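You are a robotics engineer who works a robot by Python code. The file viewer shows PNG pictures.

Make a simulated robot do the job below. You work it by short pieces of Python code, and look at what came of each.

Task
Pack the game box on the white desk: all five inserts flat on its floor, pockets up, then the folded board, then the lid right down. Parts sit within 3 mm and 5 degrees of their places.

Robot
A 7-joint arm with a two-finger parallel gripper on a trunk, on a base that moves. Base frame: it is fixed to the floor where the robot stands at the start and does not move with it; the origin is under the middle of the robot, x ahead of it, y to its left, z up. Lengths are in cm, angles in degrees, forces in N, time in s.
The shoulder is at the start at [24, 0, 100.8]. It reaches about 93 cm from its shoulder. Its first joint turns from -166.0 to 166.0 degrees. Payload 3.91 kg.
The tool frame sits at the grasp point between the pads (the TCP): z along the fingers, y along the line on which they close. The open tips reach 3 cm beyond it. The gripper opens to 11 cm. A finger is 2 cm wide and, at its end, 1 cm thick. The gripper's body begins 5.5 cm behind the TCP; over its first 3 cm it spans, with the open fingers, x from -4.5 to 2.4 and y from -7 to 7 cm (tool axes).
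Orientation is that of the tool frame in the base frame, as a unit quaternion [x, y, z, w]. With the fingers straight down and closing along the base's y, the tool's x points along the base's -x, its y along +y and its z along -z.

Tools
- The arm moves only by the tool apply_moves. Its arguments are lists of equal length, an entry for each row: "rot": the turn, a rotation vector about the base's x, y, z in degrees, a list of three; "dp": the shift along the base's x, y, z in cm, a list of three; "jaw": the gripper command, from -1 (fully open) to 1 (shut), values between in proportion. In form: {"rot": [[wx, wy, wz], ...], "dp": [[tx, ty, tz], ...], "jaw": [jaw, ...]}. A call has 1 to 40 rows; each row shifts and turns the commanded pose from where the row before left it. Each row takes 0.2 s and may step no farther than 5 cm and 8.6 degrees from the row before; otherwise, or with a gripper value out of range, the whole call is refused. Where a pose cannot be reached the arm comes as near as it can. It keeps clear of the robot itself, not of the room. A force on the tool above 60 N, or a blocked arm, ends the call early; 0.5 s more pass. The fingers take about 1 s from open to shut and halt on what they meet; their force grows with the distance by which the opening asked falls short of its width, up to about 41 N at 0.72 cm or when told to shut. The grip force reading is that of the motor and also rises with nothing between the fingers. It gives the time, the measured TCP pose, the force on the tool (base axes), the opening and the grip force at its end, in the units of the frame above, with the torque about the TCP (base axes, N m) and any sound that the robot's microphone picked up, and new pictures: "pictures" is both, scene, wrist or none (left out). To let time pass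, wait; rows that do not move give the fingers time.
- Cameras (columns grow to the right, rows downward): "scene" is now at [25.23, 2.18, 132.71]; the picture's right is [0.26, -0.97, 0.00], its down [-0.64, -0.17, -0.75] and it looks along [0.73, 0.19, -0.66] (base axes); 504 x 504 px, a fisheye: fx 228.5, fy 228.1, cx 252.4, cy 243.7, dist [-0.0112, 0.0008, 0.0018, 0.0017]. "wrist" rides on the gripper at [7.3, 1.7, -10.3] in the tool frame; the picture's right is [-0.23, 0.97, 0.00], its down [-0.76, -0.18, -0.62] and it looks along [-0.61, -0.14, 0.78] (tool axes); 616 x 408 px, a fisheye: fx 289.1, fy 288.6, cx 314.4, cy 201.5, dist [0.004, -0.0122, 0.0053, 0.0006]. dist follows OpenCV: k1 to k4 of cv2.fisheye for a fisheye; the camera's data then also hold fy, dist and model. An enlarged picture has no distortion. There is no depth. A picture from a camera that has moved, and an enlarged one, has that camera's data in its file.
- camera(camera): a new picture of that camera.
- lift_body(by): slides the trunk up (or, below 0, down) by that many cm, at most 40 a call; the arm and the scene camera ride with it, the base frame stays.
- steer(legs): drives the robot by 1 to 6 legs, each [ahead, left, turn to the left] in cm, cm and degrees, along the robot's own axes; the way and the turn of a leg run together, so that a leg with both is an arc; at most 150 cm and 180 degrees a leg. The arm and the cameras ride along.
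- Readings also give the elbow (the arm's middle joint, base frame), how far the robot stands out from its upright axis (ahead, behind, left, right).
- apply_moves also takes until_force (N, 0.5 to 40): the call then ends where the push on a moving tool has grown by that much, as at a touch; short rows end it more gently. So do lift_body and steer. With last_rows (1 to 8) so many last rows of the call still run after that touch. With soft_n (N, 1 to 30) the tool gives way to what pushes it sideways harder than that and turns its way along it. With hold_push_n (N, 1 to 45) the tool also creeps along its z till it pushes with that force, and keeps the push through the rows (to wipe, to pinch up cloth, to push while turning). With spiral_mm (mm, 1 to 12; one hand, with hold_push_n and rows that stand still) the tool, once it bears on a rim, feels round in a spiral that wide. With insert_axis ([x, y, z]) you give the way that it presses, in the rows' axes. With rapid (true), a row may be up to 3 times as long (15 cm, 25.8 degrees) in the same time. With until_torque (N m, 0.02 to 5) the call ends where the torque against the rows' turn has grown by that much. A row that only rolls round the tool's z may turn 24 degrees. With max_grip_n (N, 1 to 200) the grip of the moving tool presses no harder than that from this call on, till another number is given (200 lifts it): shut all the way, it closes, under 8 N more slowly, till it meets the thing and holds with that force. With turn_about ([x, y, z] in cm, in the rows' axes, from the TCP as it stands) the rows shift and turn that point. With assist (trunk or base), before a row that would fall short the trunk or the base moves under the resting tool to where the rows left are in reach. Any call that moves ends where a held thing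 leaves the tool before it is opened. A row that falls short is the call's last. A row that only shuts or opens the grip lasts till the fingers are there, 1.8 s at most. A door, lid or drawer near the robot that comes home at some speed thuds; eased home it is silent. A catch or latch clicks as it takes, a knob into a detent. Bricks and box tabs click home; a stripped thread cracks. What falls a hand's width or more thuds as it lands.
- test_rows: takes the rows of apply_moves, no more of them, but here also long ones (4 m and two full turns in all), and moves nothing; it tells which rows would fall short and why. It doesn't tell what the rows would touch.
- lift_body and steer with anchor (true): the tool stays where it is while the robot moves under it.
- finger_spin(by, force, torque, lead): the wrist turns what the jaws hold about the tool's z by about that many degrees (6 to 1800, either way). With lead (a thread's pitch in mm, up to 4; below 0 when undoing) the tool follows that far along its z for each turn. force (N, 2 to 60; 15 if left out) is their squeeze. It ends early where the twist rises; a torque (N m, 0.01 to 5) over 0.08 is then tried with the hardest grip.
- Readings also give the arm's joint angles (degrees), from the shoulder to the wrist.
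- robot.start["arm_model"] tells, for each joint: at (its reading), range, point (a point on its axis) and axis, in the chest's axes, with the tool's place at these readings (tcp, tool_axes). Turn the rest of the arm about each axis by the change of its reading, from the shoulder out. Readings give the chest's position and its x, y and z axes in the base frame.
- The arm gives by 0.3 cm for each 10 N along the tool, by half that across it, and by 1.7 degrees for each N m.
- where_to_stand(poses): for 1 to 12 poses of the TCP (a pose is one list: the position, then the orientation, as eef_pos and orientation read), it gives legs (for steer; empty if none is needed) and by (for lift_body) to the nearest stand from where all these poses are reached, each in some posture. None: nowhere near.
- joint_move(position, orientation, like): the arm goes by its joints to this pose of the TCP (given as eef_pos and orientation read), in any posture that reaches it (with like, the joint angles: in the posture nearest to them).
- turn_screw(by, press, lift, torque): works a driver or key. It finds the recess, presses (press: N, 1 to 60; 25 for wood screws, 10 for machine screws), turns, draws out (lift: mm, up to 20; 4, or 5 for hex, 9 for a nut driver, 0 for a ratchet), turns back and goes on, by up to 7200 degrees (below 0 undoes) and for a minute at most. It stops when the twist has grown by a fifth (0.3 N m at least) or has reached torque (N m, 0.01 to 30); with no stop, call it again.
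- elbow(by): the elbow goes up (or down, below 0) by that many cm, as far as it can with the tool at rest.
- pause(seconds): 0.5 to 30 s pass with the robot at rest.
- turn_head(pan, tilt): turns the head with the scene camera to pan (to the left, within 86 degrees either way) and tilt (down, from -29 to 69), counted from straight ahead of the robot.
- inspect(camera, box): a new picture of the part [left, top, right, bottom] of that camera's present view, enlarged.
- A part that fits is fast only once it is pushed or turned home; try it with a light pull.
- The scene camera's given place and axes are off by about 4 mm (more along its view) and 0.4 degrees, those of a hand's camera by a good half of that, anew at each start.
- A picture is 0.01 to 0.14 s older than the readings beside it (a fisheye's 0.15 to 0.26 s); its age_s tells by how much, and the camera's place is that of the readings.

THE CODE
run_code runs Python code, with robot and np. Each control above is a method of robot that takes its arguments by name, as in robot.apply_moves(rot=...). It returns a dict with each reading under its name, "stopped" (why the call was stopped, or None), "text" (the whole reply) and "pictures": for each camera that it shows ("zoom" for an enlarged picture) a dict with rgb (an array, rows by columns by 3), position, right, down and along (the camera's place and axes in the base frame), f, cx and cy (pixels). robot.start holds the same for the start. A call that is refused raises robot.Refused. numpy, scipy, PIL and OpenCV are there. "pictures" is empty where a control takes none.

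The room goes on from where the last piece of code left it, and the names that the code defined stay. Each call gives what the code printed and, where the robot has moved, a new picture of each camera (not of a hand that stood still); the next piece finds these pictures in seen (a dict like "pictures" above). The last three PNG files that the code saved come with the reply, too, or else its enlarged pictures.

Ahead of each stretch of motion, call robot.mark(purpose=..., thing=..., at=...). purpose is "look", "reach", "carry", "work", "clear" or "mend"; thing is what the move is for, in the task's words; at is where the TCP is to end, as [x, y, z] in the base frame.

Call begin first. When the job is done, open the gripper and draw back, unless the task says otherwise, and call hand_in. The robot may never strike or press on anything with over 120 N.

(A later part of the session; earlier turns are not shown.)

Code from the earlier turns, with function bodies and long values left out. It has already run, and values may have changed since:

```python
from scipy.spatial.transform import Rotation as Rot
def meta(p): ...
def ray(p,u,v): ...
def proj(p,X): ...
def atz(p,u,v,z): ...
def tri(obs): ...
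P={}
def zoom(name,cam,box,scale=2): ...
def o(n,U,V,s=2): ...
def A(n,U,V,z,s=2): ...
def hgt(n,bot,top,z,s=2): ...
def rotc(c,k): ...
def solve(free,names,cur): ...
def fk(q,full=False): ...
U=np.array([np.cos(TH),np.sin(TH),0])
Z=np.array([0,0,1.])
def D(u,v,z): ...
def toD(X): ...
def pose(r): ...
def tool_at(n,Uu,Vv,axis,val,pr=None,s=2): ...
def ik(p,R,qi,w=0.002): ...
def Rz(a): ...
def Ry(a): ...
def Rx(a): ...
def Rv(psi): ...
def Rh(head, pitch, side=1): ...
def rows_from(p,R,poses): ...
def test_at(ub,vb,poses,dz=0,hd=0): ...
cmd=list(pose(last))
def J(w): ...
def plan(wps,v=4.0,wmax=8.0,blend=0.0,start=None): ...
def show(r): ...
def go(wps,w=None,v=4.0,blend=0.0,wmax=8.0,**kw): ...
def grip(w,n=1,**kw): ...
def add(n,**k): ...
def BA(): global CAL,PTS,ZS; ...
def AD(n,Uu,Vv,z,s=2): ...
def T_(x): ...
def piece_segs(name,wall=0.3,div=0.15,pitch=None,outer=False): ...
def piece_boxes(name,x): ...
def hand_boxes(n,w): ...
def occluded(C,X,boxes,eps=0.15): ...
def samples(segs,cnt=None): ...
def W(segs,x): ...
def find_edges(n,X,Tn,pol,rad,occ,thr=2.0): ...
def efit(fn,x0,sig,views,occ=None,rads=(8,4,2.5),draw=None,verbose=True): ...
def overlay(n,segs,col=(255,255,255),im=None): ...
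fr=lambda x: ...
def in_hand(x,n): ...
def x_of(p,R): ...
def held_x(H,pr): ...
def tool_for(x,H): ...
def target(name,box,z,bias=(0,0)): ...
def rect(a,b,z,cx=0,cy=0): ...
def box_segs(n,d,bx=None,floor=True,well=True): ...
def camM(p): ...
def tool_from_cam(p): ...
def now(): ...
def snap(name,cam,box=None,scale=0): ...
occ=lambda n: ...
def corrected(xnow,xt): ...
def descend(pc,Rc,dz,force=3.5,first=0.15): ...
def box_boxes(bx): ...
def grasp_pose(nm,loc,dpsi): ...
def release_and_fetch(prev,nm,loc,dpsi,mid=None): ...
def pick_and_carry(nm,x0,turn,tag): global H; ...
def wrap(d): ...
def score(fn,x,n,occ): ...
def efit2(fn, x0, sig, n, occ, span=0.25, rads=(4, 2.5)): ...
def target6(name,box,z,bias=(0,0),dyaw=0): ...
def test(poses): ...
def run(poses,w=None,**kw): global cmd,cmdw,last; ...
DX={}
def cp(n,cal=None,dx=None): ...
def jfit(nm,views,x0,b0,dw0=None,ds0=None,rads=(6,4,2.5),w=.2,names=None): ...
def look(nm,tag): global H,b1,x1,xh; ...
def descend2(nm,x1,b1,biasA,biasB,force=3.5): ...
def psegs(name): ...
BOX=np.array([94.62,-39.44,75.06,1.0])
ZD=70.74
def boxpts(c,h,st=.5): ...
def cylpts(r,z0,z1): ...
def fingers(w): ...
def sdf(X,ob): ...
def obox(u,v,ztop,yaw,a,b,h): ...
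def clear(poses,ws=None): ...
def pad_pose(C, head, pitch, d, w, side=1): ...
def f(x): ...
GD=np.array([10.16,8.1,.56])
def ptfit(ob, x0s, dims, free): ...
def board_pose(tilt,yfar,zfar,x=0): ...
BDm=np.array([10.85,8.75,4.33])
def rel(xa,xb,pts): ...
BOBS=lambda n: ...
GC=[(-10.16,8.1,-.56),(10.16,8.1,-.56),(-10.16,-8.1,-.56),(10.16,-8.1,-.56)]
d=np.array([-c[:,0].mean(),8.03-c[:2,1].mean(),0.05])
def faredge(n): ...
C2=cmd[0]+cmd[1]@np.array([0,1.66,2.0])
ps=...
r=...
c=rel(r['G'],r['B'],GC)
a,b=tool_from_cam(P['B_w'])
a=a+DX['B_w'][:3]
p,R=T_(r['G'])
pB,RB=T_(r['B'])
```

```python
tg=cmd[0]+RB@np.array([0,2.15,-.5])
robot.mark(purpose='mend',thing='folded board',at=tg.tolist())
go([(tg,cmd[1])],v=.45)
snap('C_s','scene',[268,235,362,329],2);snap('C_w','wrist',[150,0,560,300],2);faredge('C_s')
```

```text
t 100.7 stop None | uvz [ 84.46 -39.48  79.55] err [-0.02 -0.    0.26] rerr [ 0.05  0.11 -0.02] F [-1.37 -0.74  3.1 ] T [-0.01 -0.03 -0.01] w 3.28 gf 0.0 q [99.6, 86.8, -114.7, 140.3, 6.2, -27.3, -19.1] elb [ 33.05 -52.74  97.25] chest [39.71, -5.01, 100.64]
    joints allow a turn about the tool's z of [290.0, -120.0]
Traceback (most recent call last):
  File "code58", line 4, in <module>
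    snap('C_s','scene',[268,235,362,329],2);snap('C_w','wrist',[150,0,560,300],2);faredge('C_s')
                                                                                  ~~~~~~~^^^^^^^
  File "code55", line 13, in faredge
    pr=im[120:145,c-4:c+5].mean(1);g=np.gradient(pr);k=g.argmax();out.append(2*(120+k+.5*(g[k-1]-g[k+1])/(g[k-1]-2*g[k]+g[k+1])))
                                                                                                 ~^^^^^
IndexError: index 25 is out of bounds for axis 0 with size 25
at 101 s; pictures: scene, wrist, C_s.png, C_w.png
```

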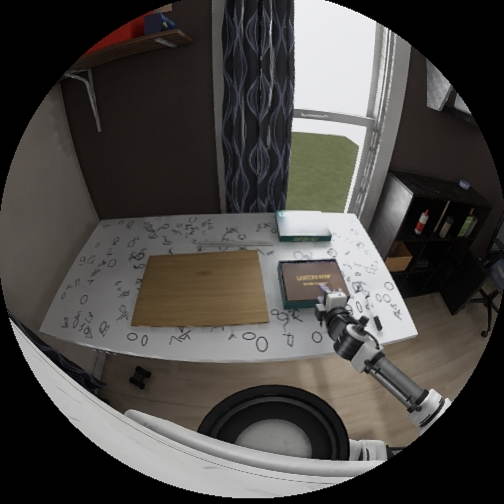

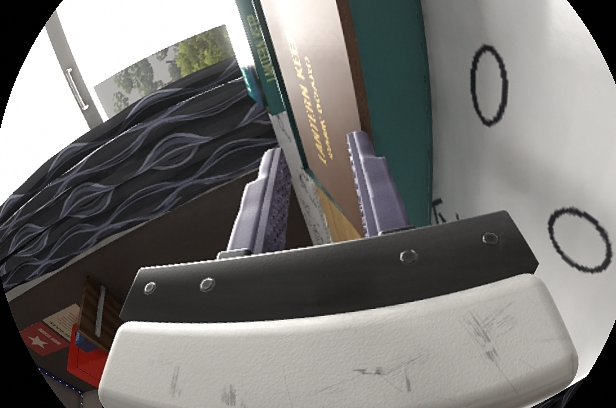

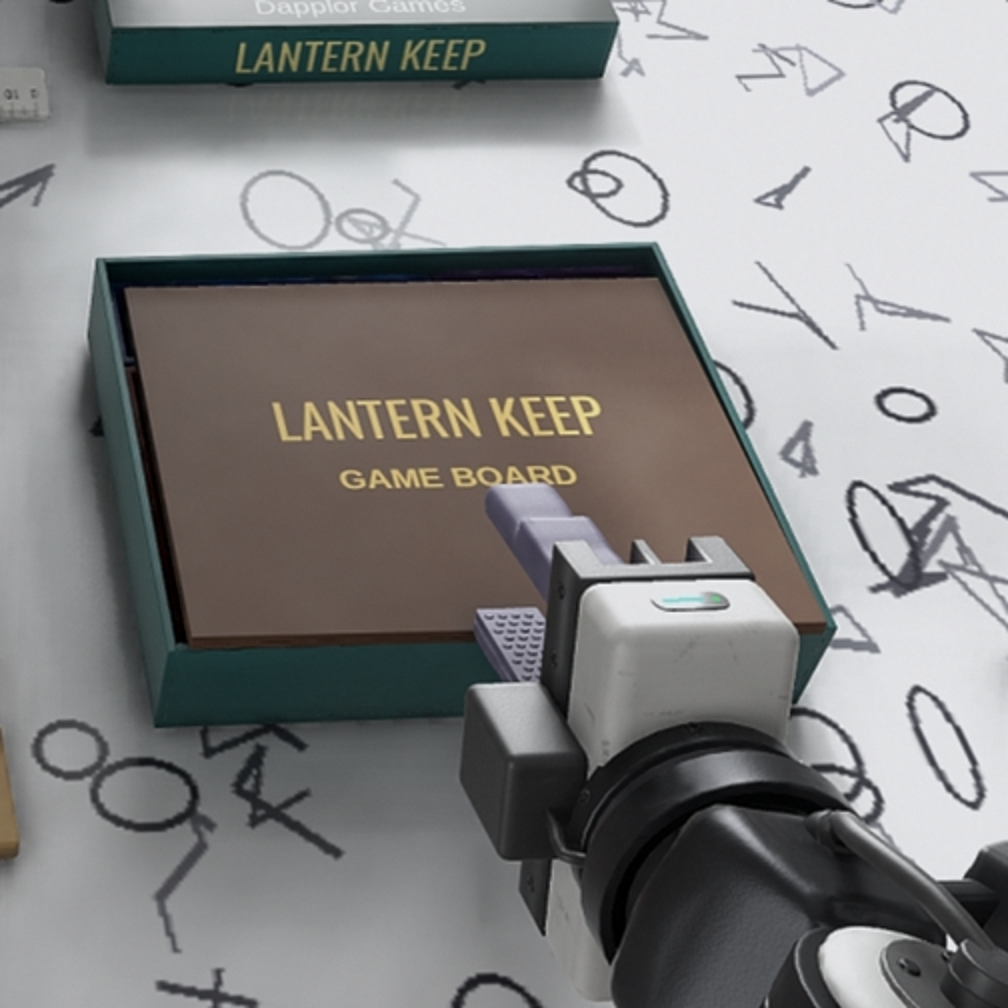

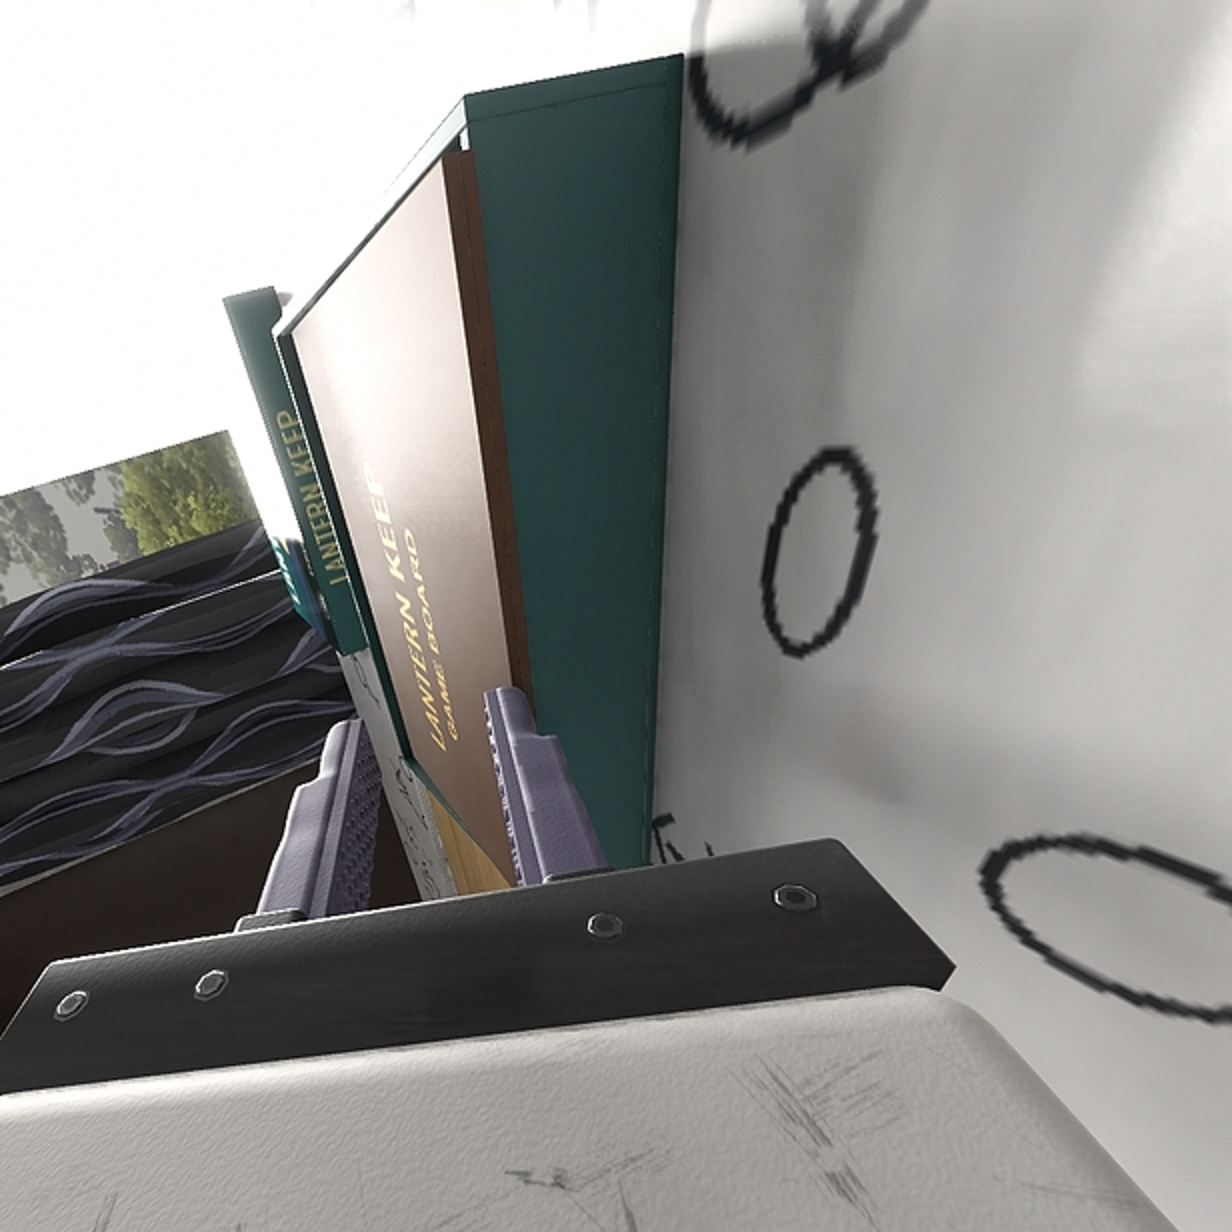

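```python
r=ptfit([('C_s','G',(-1,-1,0),190,637),('C_s','G',(-1,-1,1),188,652),('C_s','G',(-1,1,0),125,288),('C_s','G',(1,1,0),658,279),('C_s','G',(1,-1,0),829,622),
('C_w','G',(1,-1,0),441,156),('C_w','G',(1,-1,1),473,149),('C_w','G',(1,1,0),292,334),('C_w','B',(1,-1,0),465,95),('C_w','B',(1,-1,1),686,52)]+BOBS('C_s'),{'G':board_pose(3.7,7.3,-1.03),'B':np.r_[BOX,0,0]},{'G':GD,'B':BDm},{'G':[1,.5,.1,2,.1,.3],'B':[.1,.1,.05,.2,.01,.01]})
c=rel(r['G'],r['B'],GC);print(c,c.mean(0))
a,b=tool_from_cam(P['C_w']);a=a+DX['C_w'][:3]
pB,RB=T_(r['B']);print('tip',(a+b@np.array([0,1.66,3])-pB)@RB,(a+b@np.array([0,2.6,3])-pB)@RB)
```

```text
res [[2.1, 0.7], [2.4, -3.1], [0.1, 1.7], [0.4, -0.1], [-0.5, 0.4], [0.9, 0.8], [0.6, 0.1], [-1.0, 1.0], [1.5, -1.7], [-1.4, 0.2], [-1.4, -1.0], [-0.5, -0.5], [-0.9, 1.5], [-2.1, -1.1], [0.3, 1.2]]
{'G': array([ 94.06, -39.56,  75.28,   0.12,  -0.14,   3.95]), 'B': array([ 94.83, -39.38,  75.14,   1.01,  -0.  ,   0.  ]), 'scene': array([ 0.05, -0.02,  0.03,  0.04, -0.04, -0.01]), 'wrist': array([-0.12, -0.04, -0.23,  0.04,  0.2 ,  0.08])}
[[ -9.86   7.43  -1.  ]
 [ 10.45   7.12  -0.95]
 [-10.12  -8.73   0.12]
 [ 10.2   -9.04   0.16]] [ 0.17 -0.8  -0.42]
tip [-0.06 -8.48  1.5 ] [-0.06 -8.86  0.64]
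at 101 s; pictures: none, as the robot has not moved
```

```python
pB,RB=T_(BOX)
q=pB+RB@np.array([0.17,1.0,3.6]);Rq=Rv(91)
path=plan([(cmd[0]+2*Z+.5*U,Rh(1,28)),(q+1.2*Z,Rq),(q,Rq)],v=2,blend=.4)
ws=[3.3,3.3]+[0]*(len(path)-2);clear(path,[3.3]*len(path));assert test(path)
robot.mark(purpose='mend',thing='folded board',at=(q+RB@np.array([-.17,.8,-1])).tolist())
run(path,ws)
run([(q-.12*i*Z,Rq) for i in range(1,9)],until_force=2.0)
snap('D_s','scene',[268,235,362,329],2);snap('D_w','wrist',[60,0,560,300],2);
```

```text
{('fing', 'box'): (0.6, 10)}
every row is in reach
t 104.2 stop None | uvz [ 95.48 -39.52  78.76] err [-0.14  0.07  0.1 ] rerr [ 0.16 -0.02 -0.29] F [-0.49  0.46 -0.3 ] T [0.01 0.04 0.02] w 0.0 gf 29.9 q [53.3, 96.3, -97.6, 96.0, 95.7, -81.8, -65.5] elb [ 61.94 -51.77 104.05] chest [39.72, -5.0, 100.68]
    joints allow a turn about the tool's z of [250.0, -100.0]
t 105.7 stop stopped in row 5: the force on the tool changed by as much as was asked; the commanded pose now lies on the row's line, as far along as the tool got | uvz [ 95.55 -39.62  78.45] err [-0.08 -0.02  0.75] rerr [ 0.16 -0.02 -0.13] F [-0.53 -0.36  0.2 ] T [ 0.   -0.03  0.01] w 0.0 gf 29.4 q [53.2, 95.9, -97.8, 95.8, 95.3, -81.6, -65.7] elb [ 61.79 -51.45 103.85] chest [39.72, -5.01, 100.68]
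    joints allow a turn about the tool's z of [240.0, -100.0]
    stopped in row 5 the force on the tool changed by as much as was asked; the commanded pose now lies on the row's line, as far along as the tool got
at 106 s; pictures: scene, wrist, D_s.png, D_w.png
```

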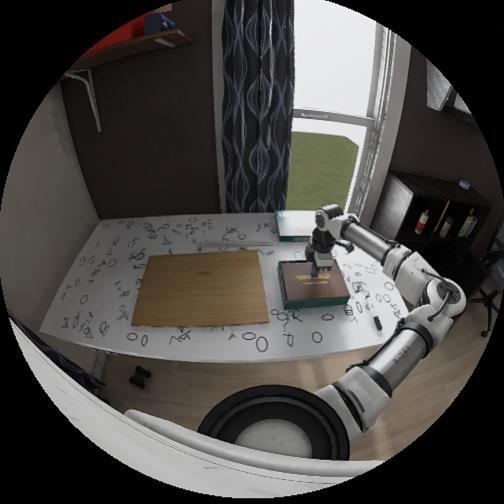

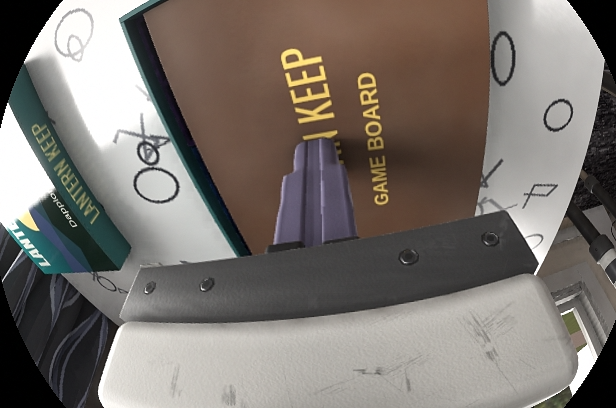

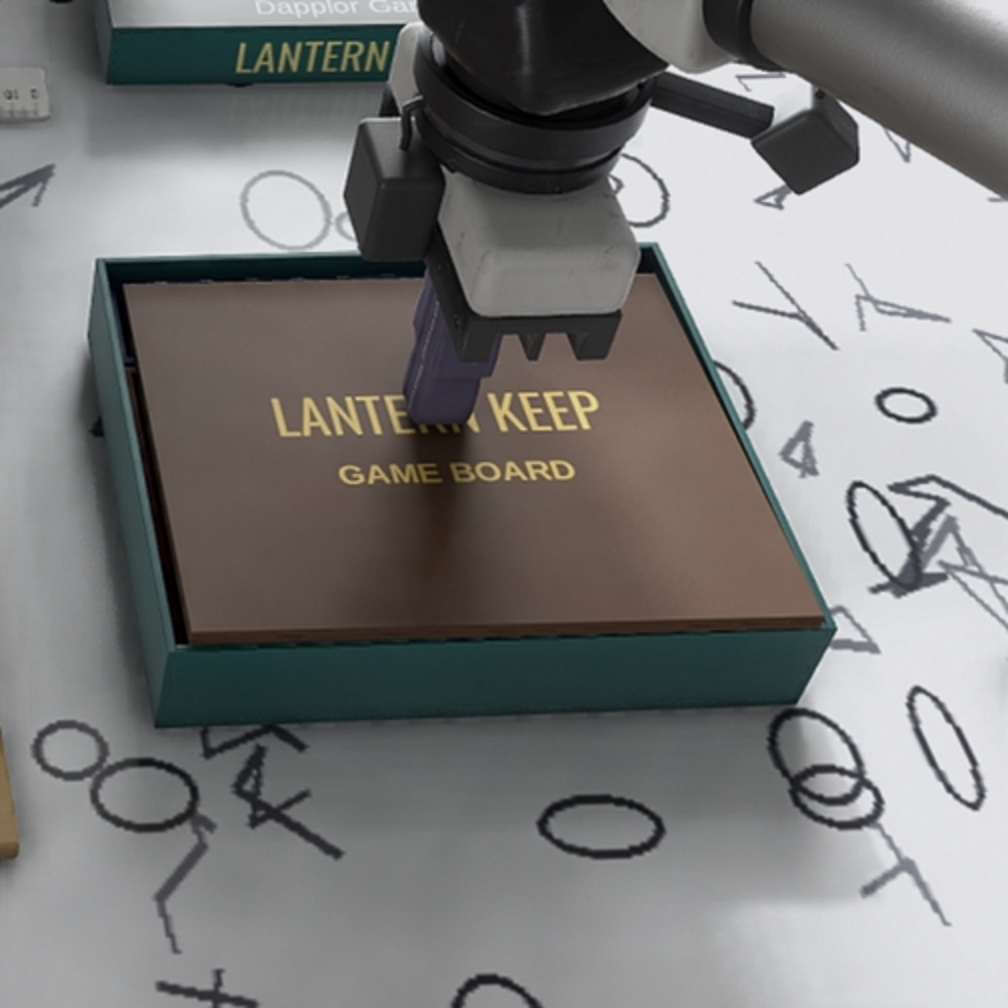

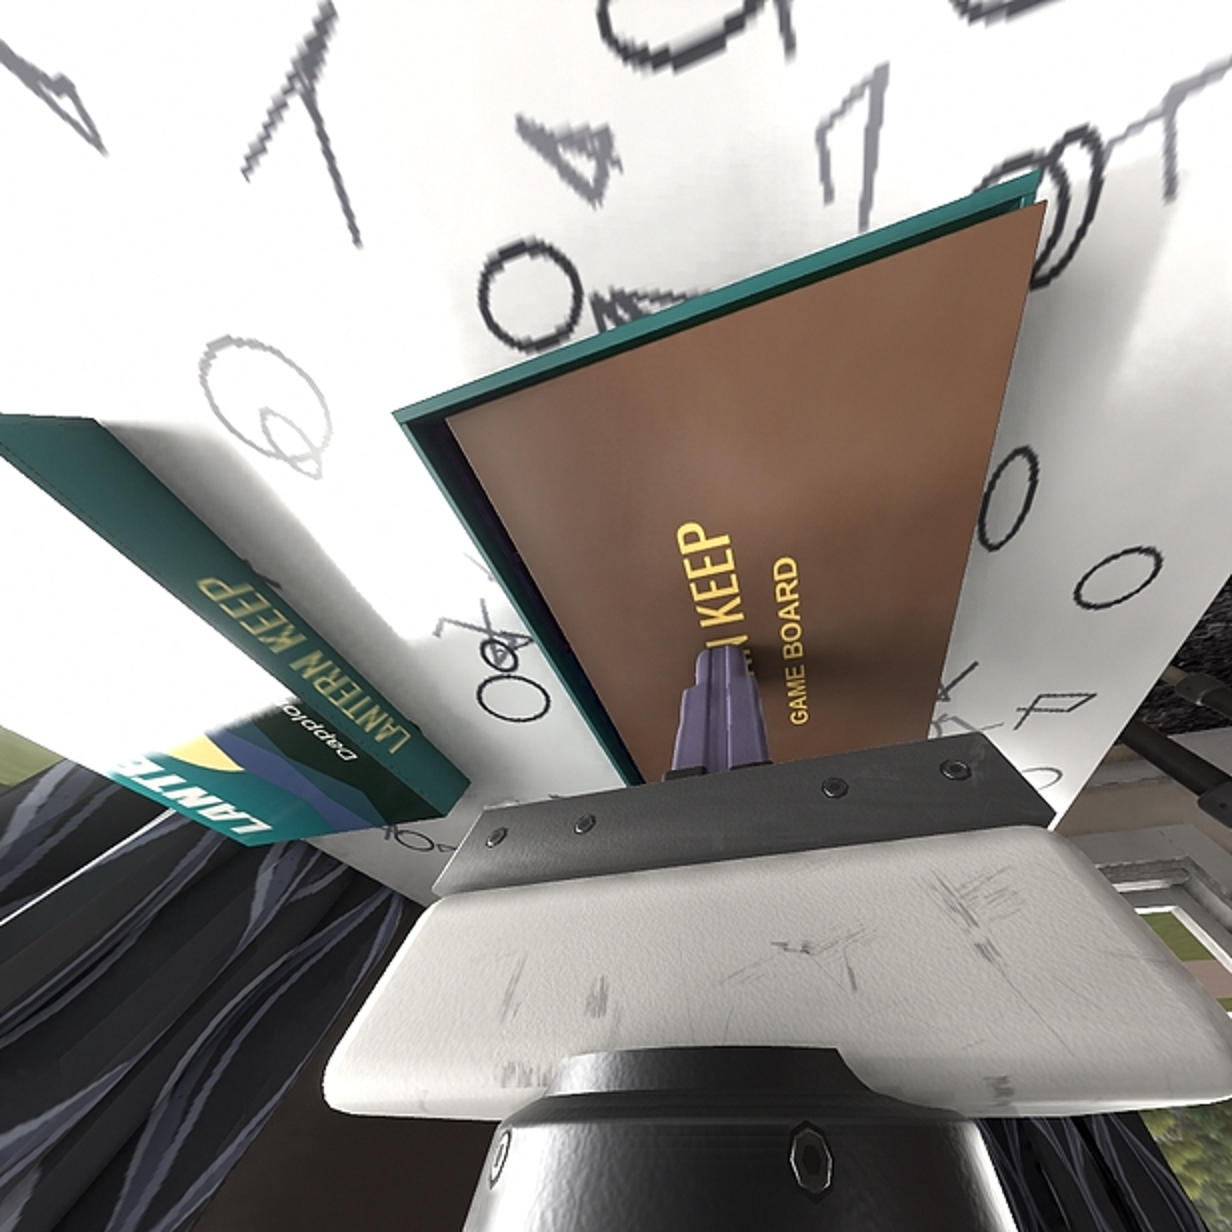

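```python
r=ptfit([('D_s','G',(-1,-1,0),190,632),('D_s','G',(-1,1,0),123,283),('D_s','G',(1,1,0),653,274),('D_s','G',(1,-1,0),825,616),
('D_w','G',(1,-1,0),1047,201),('D_w','G',(1,1,0),446,418),('D_w','B',(1,-1,0),1041,168),('D_w','B',(1,1,0),392,412)]+BOBS('D_s'),{'G':board_pose(3.7,7.5,-1.03),'B':np.r_[BOX,0,0]},{'G':GD,'B':BDm},{'G':[1,.5,.1,2,.1,.3],'B':[.1,.1,.05,.2,.01,.01]})
c=rel(r['G'],r['B'],GC);print(c,c.mean(0))
d=-c.mean(0)*[1,1,0]
assert np.linalg.norm(d)<.8
run([(cmd[0]+RB@d*s_,cmd[1]) for s_ in [0,0,.15,.3,.45,.55,.62,.68,.74,.8,.9,1]],hold_push_n=3)
snap('E_s','scene',[268,235,362,329],2);snap('E_w','wrist',[60,0,560,300],2);
```

```text
res [[1.4, -0.3], [0.6, 1.1], [1.6, -1.1], [-1.1, -0.4], [0.0, 0.5], [0.7, 0.4], [-0.4, -0.6], [-0.4, -0.4], [-0.9, -0.9], [-0.4, -0.5], [-0.1, 1.8], [-1.4, -1.0], [0.5, 1.3]]
{'G': array([ 94.22, -39.6 ,  75.16,   0.27,  -0.06,   3.66]), 'B': array([ 94.67, -39.44,  75.07,   1.01,  -0.  ,   0.  ]), 'scene': array([-0.08, -0.03,  0.  , -0.01,  0.  , -0.03]), 'wrist': array([ 0.01,  0.01, -0.04,  0.03, -0.03,  0.04])}
[[ -9.9    7.72  -0.99]
 [ 10.42   7.46  -0.98]
 [-10.11  -8.44   0.04]
 [ 10.21  -8.7    0.06]] [ 0.16 -0.49 -0.47]
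t 108.3 stop None | uvz [ 96.08 -39.51  77.98] err [-0.03 -0.08 -0.47] rerr [ 0.16 -0.02 -0.13] F [0.08 0.6  1.6 ] T [ 0.03  0.   -0.04] w 0.0 gf 29.3 q [52.4, 95.3, -98.0, 94.8, 94.8, -81.6, -65.8] elb [ 62.41 -51.59 103.5 ] chest [39.72, -5.01, 100.68]
    joints allow a turn about the tool's z of [240.0, -100.0]
at 108 s; pictures: scene, wrist, E_s.png, E_w.png
```

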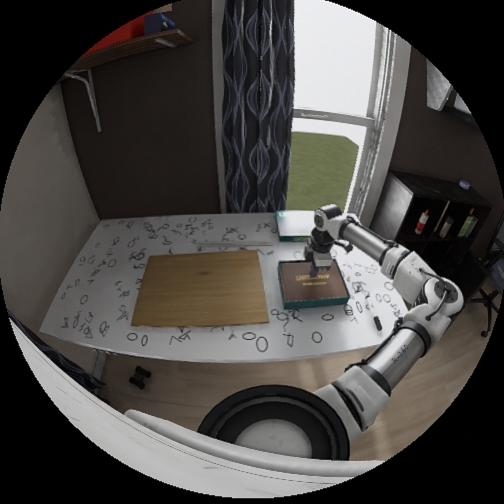

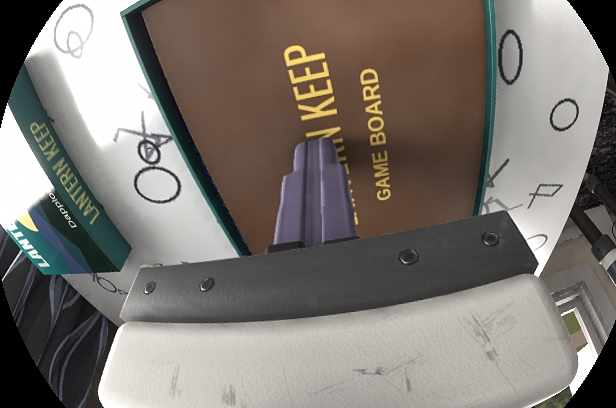

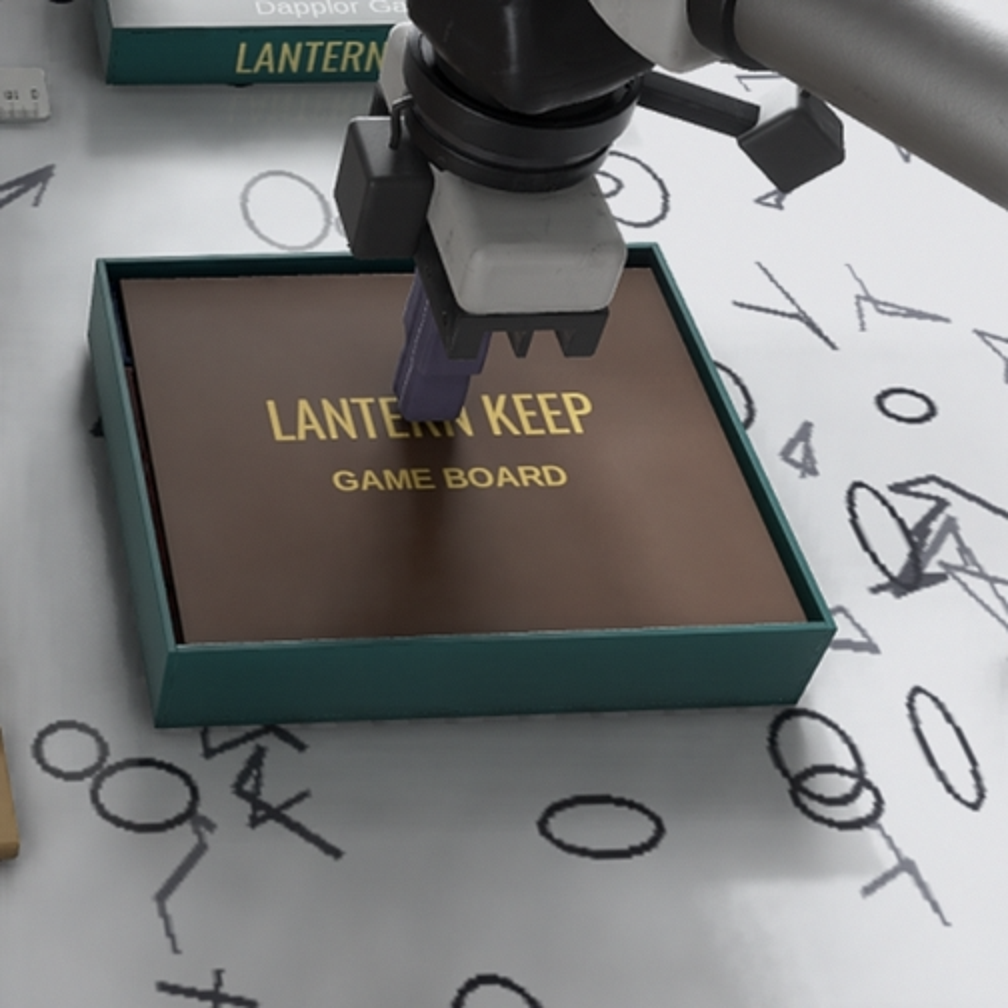

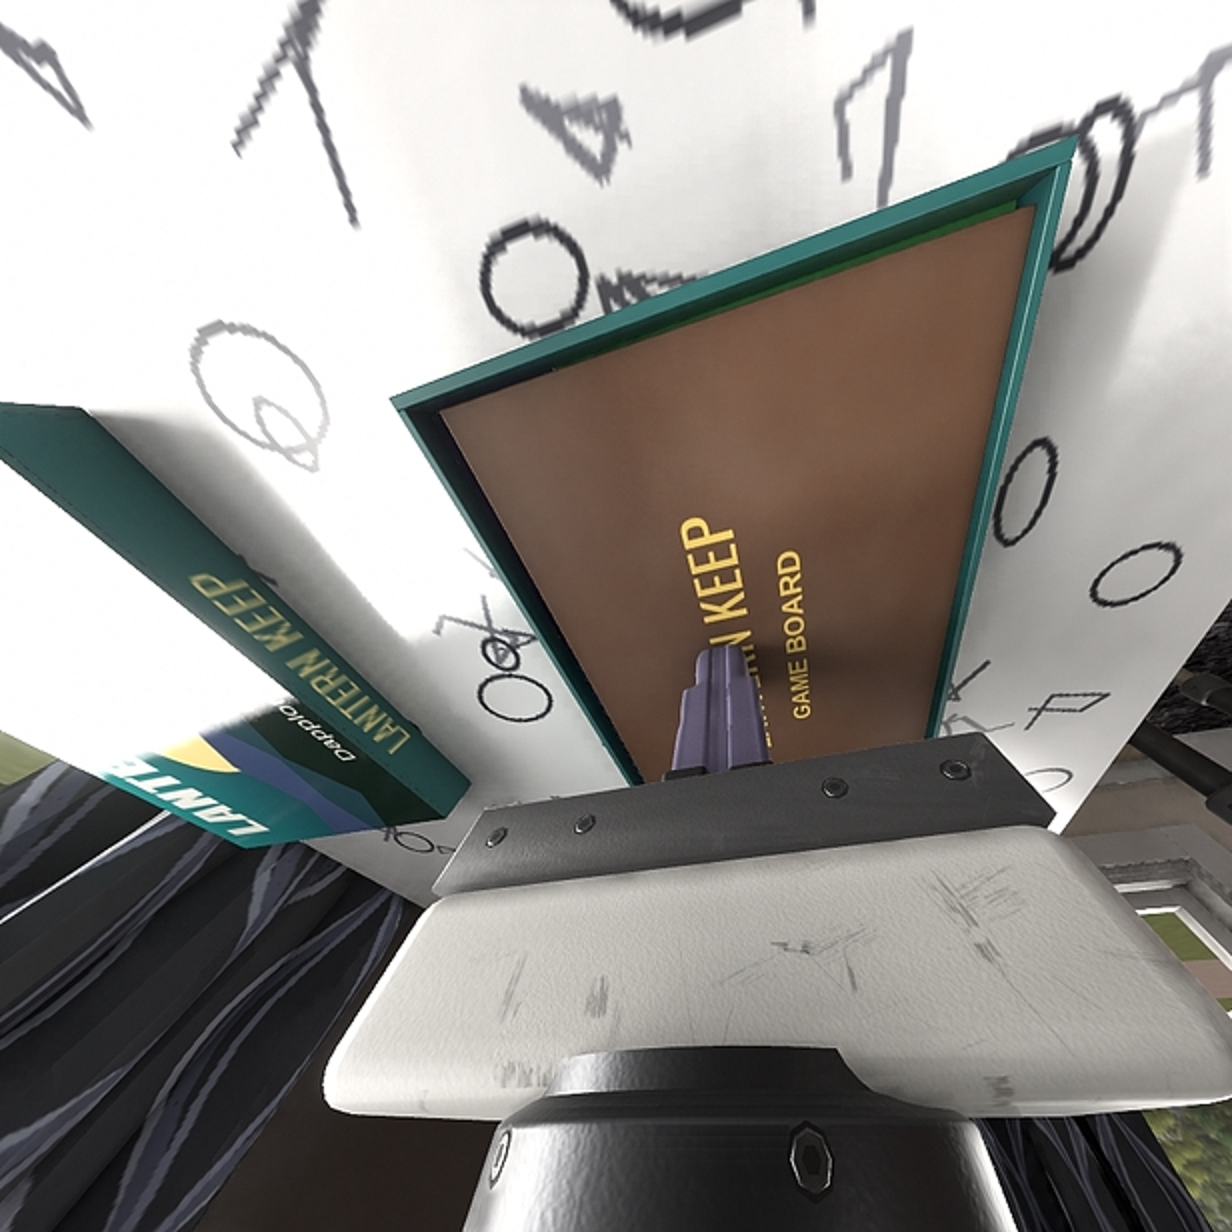

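```python
r=ptfit([('E_s','G',(-1,1,0),121,279),('E_s','G',(1,1,0),649,267),
('E_w','G',(1,-1,0),1033,205),('E_w','G',(1,1,0),440,412),('E_w','B',(1,-1,0),1079,133),('E_w','B',(1,1,0),389,398)]+BOBS('E_s'),{'G':board_pose(0,7.9,-1.03),'B':np.r_[BOX,0,0]},{'G':GD,'B':BDm},{'G':[1,.5,.1,2,.02,.02],'B':[.1,.1,.05,.2,.01,.01]})
c=rel(r['G'],r['B'],GC);print(c,c.mean(0))
```

```text
res [[0.1, 0.3], [0.6, 0.1], [0.1, 0.1], [-0.3, 0.5], [0.3, -0.1], [-0.0, 0.0], [-0.5, -0.9], [-0.4, -0.6], [0.5, 1.5], [-0.8, -1.3], [0.4, 0.9]]
{'G': array([ 94.54, -39.58,  74.58,   0.47,   0.  ,   0.  ]), 'B': array([ 94.7 , -39.46,  75.03,   1.02,  -0.  ,   0.  ]), 'scene': array([-0.07, -0.04,  0.02, -0.01,  0.01, -0.04]), 'wrist': array([-0.01,  0.02,  0.06,  0.01,  0.03,  0.07])}
[[ -9.97   8.03  -1.01]
 [ 10.35   7.83  -1.01]
 [-10.13  -8.17  -1.01]
 [ 10.19  -8.37  -1.01]] [ 0.11 -0.17 -1.01]
at 108 s; pictures: none, as the robot has not moved
```

```python
d=np.array([-.13,.2,0])
run([(cmd[0]+RB@d*s_,cmd[1]) for s_ in [0,.3,.7,1]],hold_push_n=3)
snap('F_s','scene',[268,235,362,329],2);snap('F_w','wrist',[60,0,560,300],2);
```

```text
t 109.6 stop None | uvz [ 96.29 -39.35  78.09] err [0.02 0.02 0.11] rerr [-0.07  0.09 -0.16] F [-0.7  -0.94  1.4 ] T [-0.01 -0.01  0.01] w 0.0 gf 29.3 q [51.9, 95.2, -98.0, 94.4, 94.7, -81.7, -65.7] elb [ 62.53 -51.11 103.35] chest [39.71, -5.01, 100.68]
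    joints allow a turn about the tool's z of [240.0, -100.0]
at 110 s; pictures: scene, wrist, F_s.png, F_w.png
```

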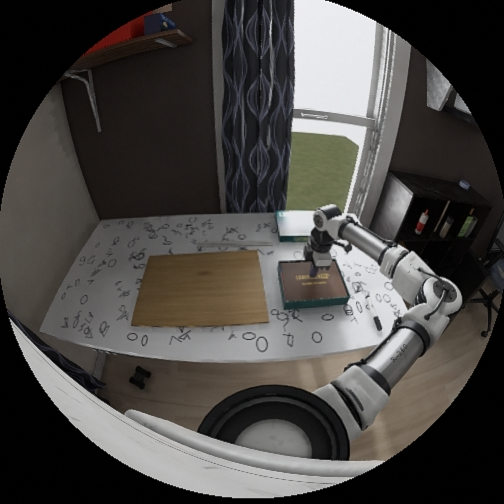

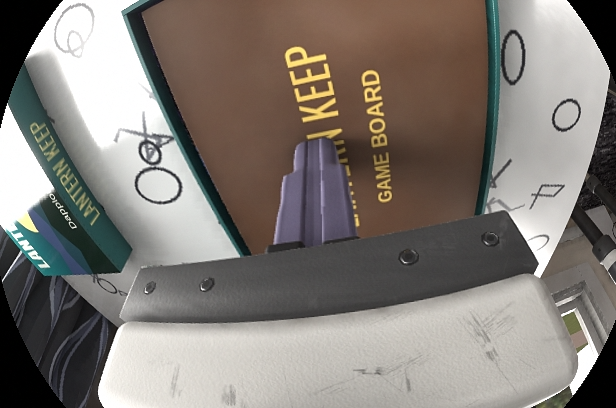

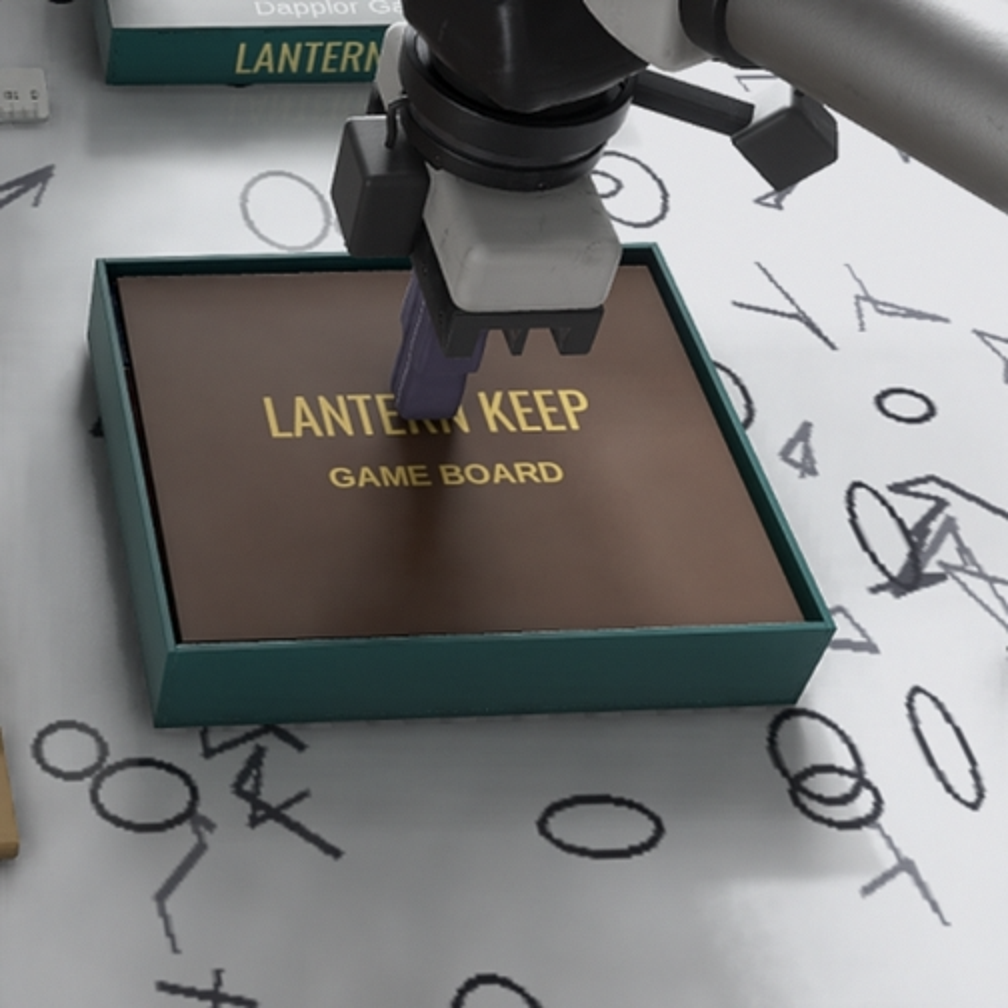

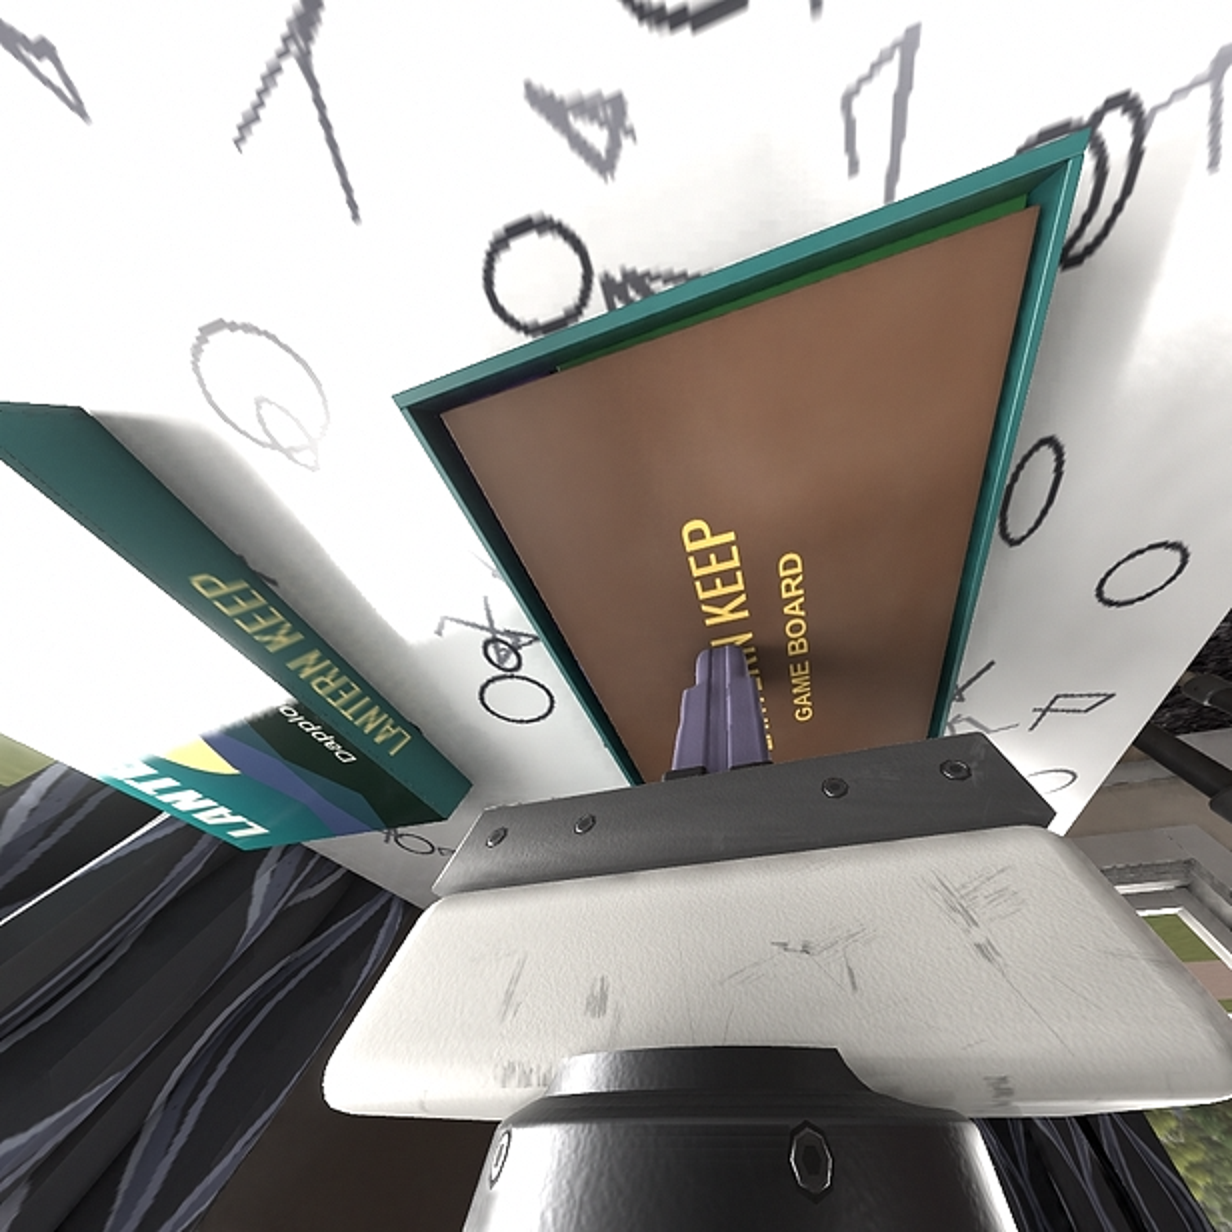

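```python
r=ptfit([('F_s','G',(-1,1,0),117.5,277),('F_s','G',(1,1,0),646,265),
('F_w','G',(1,-1,0),1039,205),('F_w','G',(1,1,0),441,414),('F_w','B',(1,-1,0),1094,125),('F_w','B',(1,1,0),393,396)]+BOBS('F_s'),{'G':board_pose(0,8.0,-1.03),'B':np.r_[BOX,0,0]},{'G':GD,'B':BDm},{'G':[1,.5,.1,2,.02,.02],'B':[.1,.1,.05,.2,.01,.01]})
c=rel(r['G'],r['B'],GC);print(c.mean(0))
snap('F_b','wrist',[500,60,616,260],2);snap('F_r','scene',[340,200,480,400],2)
print(toD(A('a_r',950,540,45)),toD(A('a_g',583,666,0)),toD(A('a_g',245,55,90)))
print([AD('B_lid',*q,ZD) for q in [(700,288),(1008,733),(820,447)]])
for k,(p,R) in {'push':(D(127.5,-28.5,75.3),Rv(90)),'grasp':(D(122,-79,73),Rh(90,12)),'place':(D(94.8,-53.5,76),Rh(91,12))}.items(): print(k,robot.where_to_stand(poses=[p.tolist()+Rot.from_matrix(R).as_quat().tolist()])['text'])
ps=[(D(127.5,-28.5,75.3),Rv(90)),(D(122,-79,73),Rh(90,12)),(D(94.8,-53.5,76),Rh(91,12)),(D(94.6,-39.4,78.7),Rv(90))]
print(robot.where_to_stand(poses=[p.tolist()+Rot.from_matrix(R).as_quat().tolist() for p,R in ps])['text'])
```

```text
res [[1.1, 0.1], [0.6, -0.4], [-0.1, 0.1], [0.4, 0.7], [-0.0, -0.2], [-0.3, -0.4], [-0.8, -0.7], [-0.6, -0.5], [0.3, 1.7], [-1.0, -1.1], [0.4, 1.0]]
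{'G': array([ 94.63, -39.5 ,  74.61,   0.52,  -0.  ,   0.  ]), 'B': array([ 94.68, -39.45,  75.05,   1.03,  -0.  ,   0.  ]), 'scene': array([-0.08, -0.04,  0.01, -0.01,  0.  , -0.05]), 'wrist': array([ 0.01,  0.02, -0.01,  0.04, -0.02,  0.07])}
[ 0.05 -0.04 -1.  ]
[  91.54 -222.66   45.  ] [ 101.74 -188.08    0.  ] [ 131.64 -101.37   90.  ]
[array([140.35, -73.95,  70.74]), array([102.59, -73.71,  70.74]), array([124.2 , -74.41,  70.74])]
push legs: [[22.5, 7.5, 0.0]]
by: 0.0
grasp legs: [[45.0, -60.0, 0.0]]
by: 0.0
place legs: [[15.0, -15.0, 0.0]]
by: 0.0
legs: [[37.5, -30.0, 0.0]]
by: -10.0
at 110 s; pictures: scene, wrist, F_b.png, F_r.png
```

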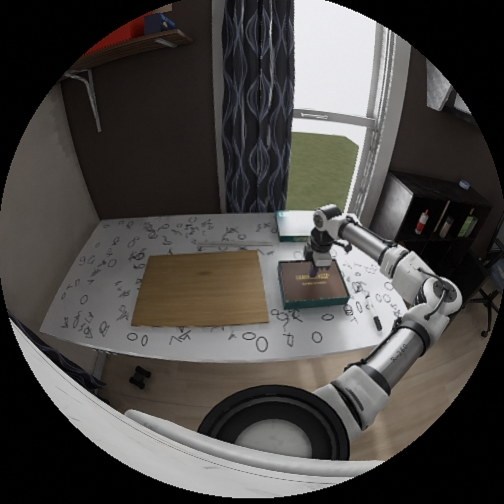

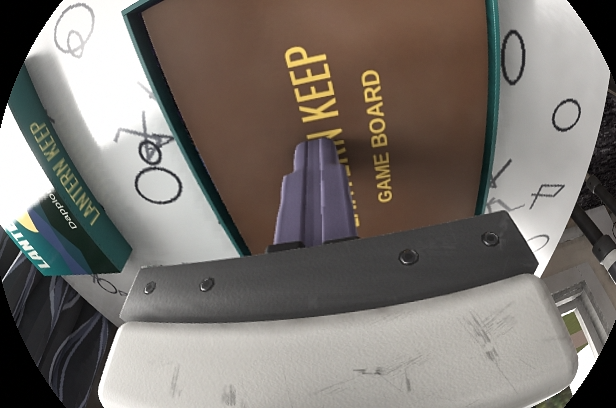

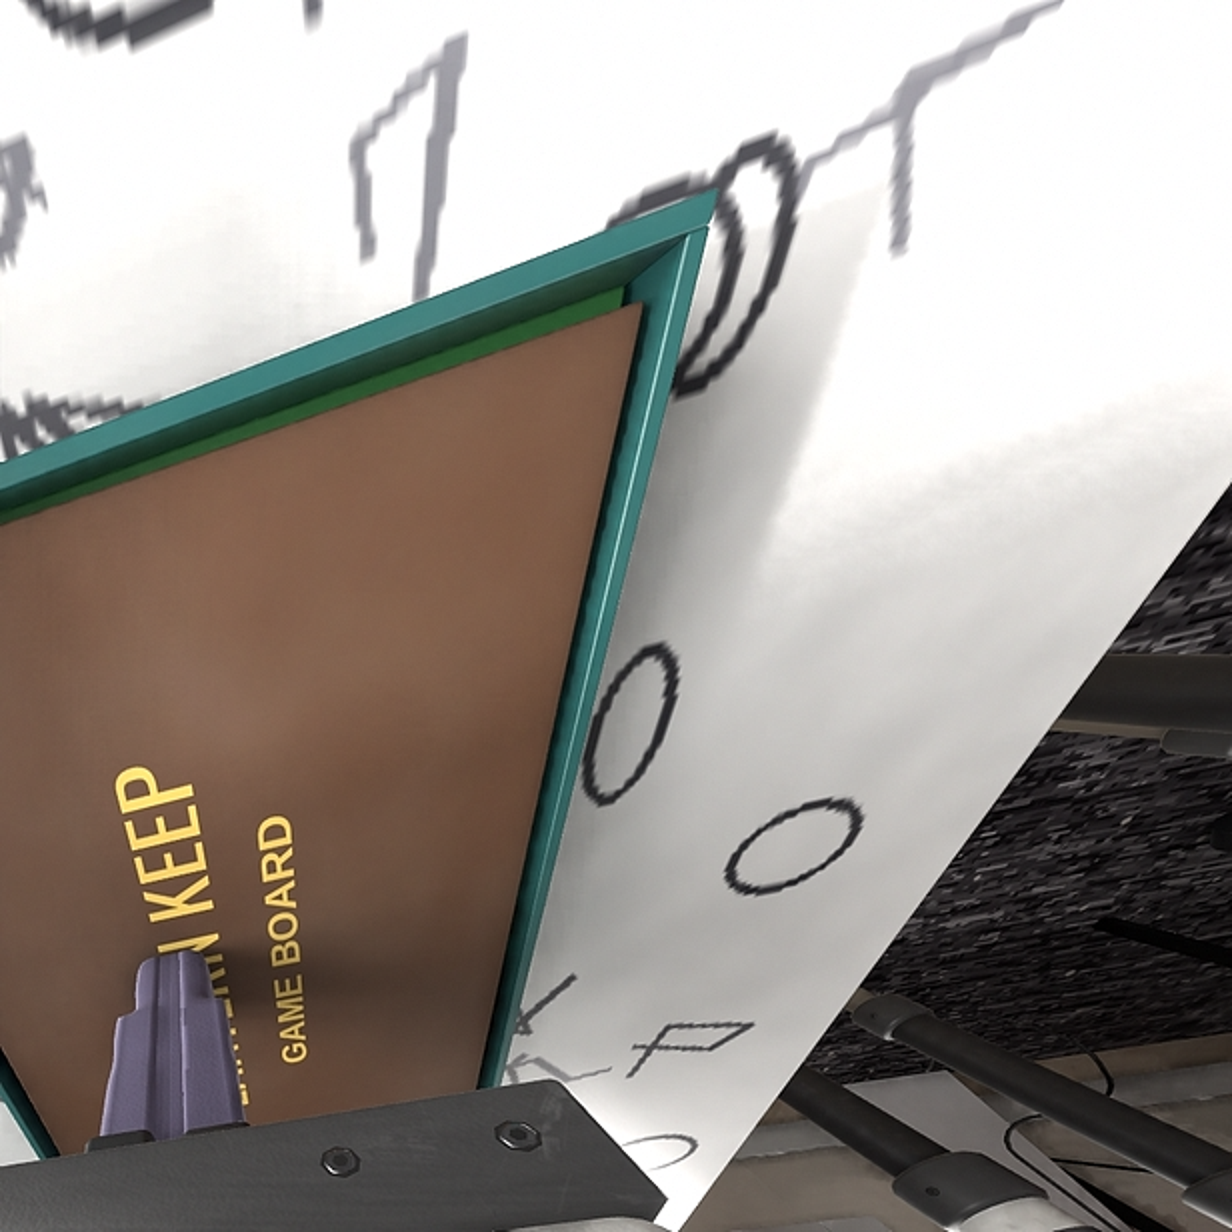

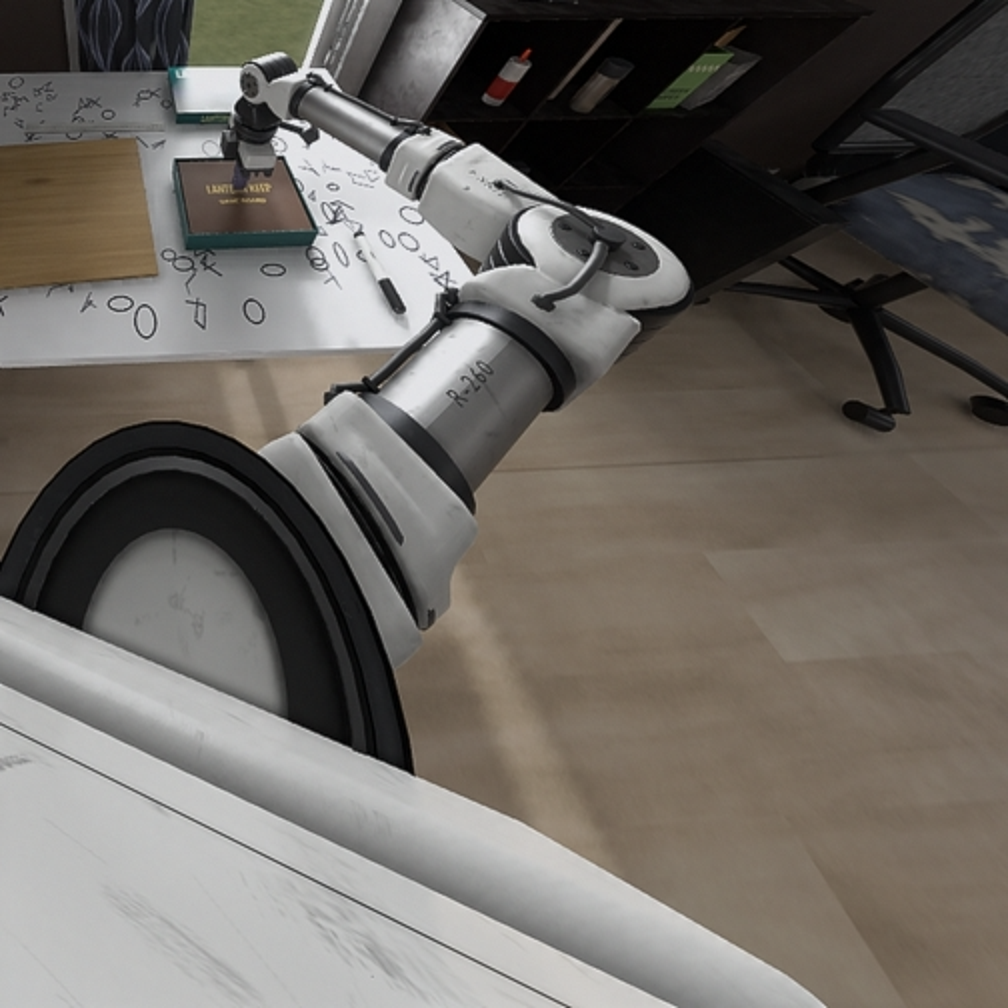

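```python
def oc_(n,Uu,Vv,s=2): return (cp(n),(Uu+.5)/s-.5,(Vv+.5)/s-.5)
for a,b in [((245,55),(485,17)),((972,44),(870,14)),((333,125),(529,48)),((264,238),(492,104))]:
    X,e=tri([oc_('a_g',*a),oc_('F_r',*b)]);print('shelf',toD(X),e)
print('chair wheel',AD('F_r',868,428,0))
def plane(n,a,b):
    o1,d1=ray(*oc_(n,*a));_,d2=ray(*oc_(n,*b));nn=np.cross(d1,d2);nn/=np.linalg.norm(nn);return nn,nn@o1
A1=plane('c_y',(895,945),(1140,975))
for seg in [((1085,688),(1232,695)),((870,1012),(1200,1180)),((795,1088),(910,1165))]:
    A2=plane('F_b',*seg)
    print([np.linalg.solve(np.array([A1[0],A2[0],Z]),[A1[1],A2[1],z])-[25.7,-5.1,0] for z in(30,50,70)])
snap('F_all','wrist',None,2)
```

```text
shelf [ 131.69 -100.71   89.79] [0.02, 0.02]
shelf [ 128.56 -185.04   91.5 ] [0.28, 0.28]
shelf [ 139.53 -125.48   76.92] [0.04, 0.04]
shelf [ 135.7  -122.25   61.39] [0.03, 0.03]
chair wheel [  72.04 -216.56    0.  ]
[array([-1023.7,   -55. ,    30. ]), array([-1000.6 ,   -53.64,    50.  ]), array([-977.5 ,  -52.29,   70.  ])]
[array([-10.23,  14.31,  30.  ]), array([-8.99, 14.18, 50.  ]), array([-7.75, 14.04, 70.  ])]
[array([13.48, 15.94, 30.  ]), array([13.77, 15.73, 50.  ]), array([14.07, 15.53, 70.  ])]
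at 110 s; pictures: F_all.png
```

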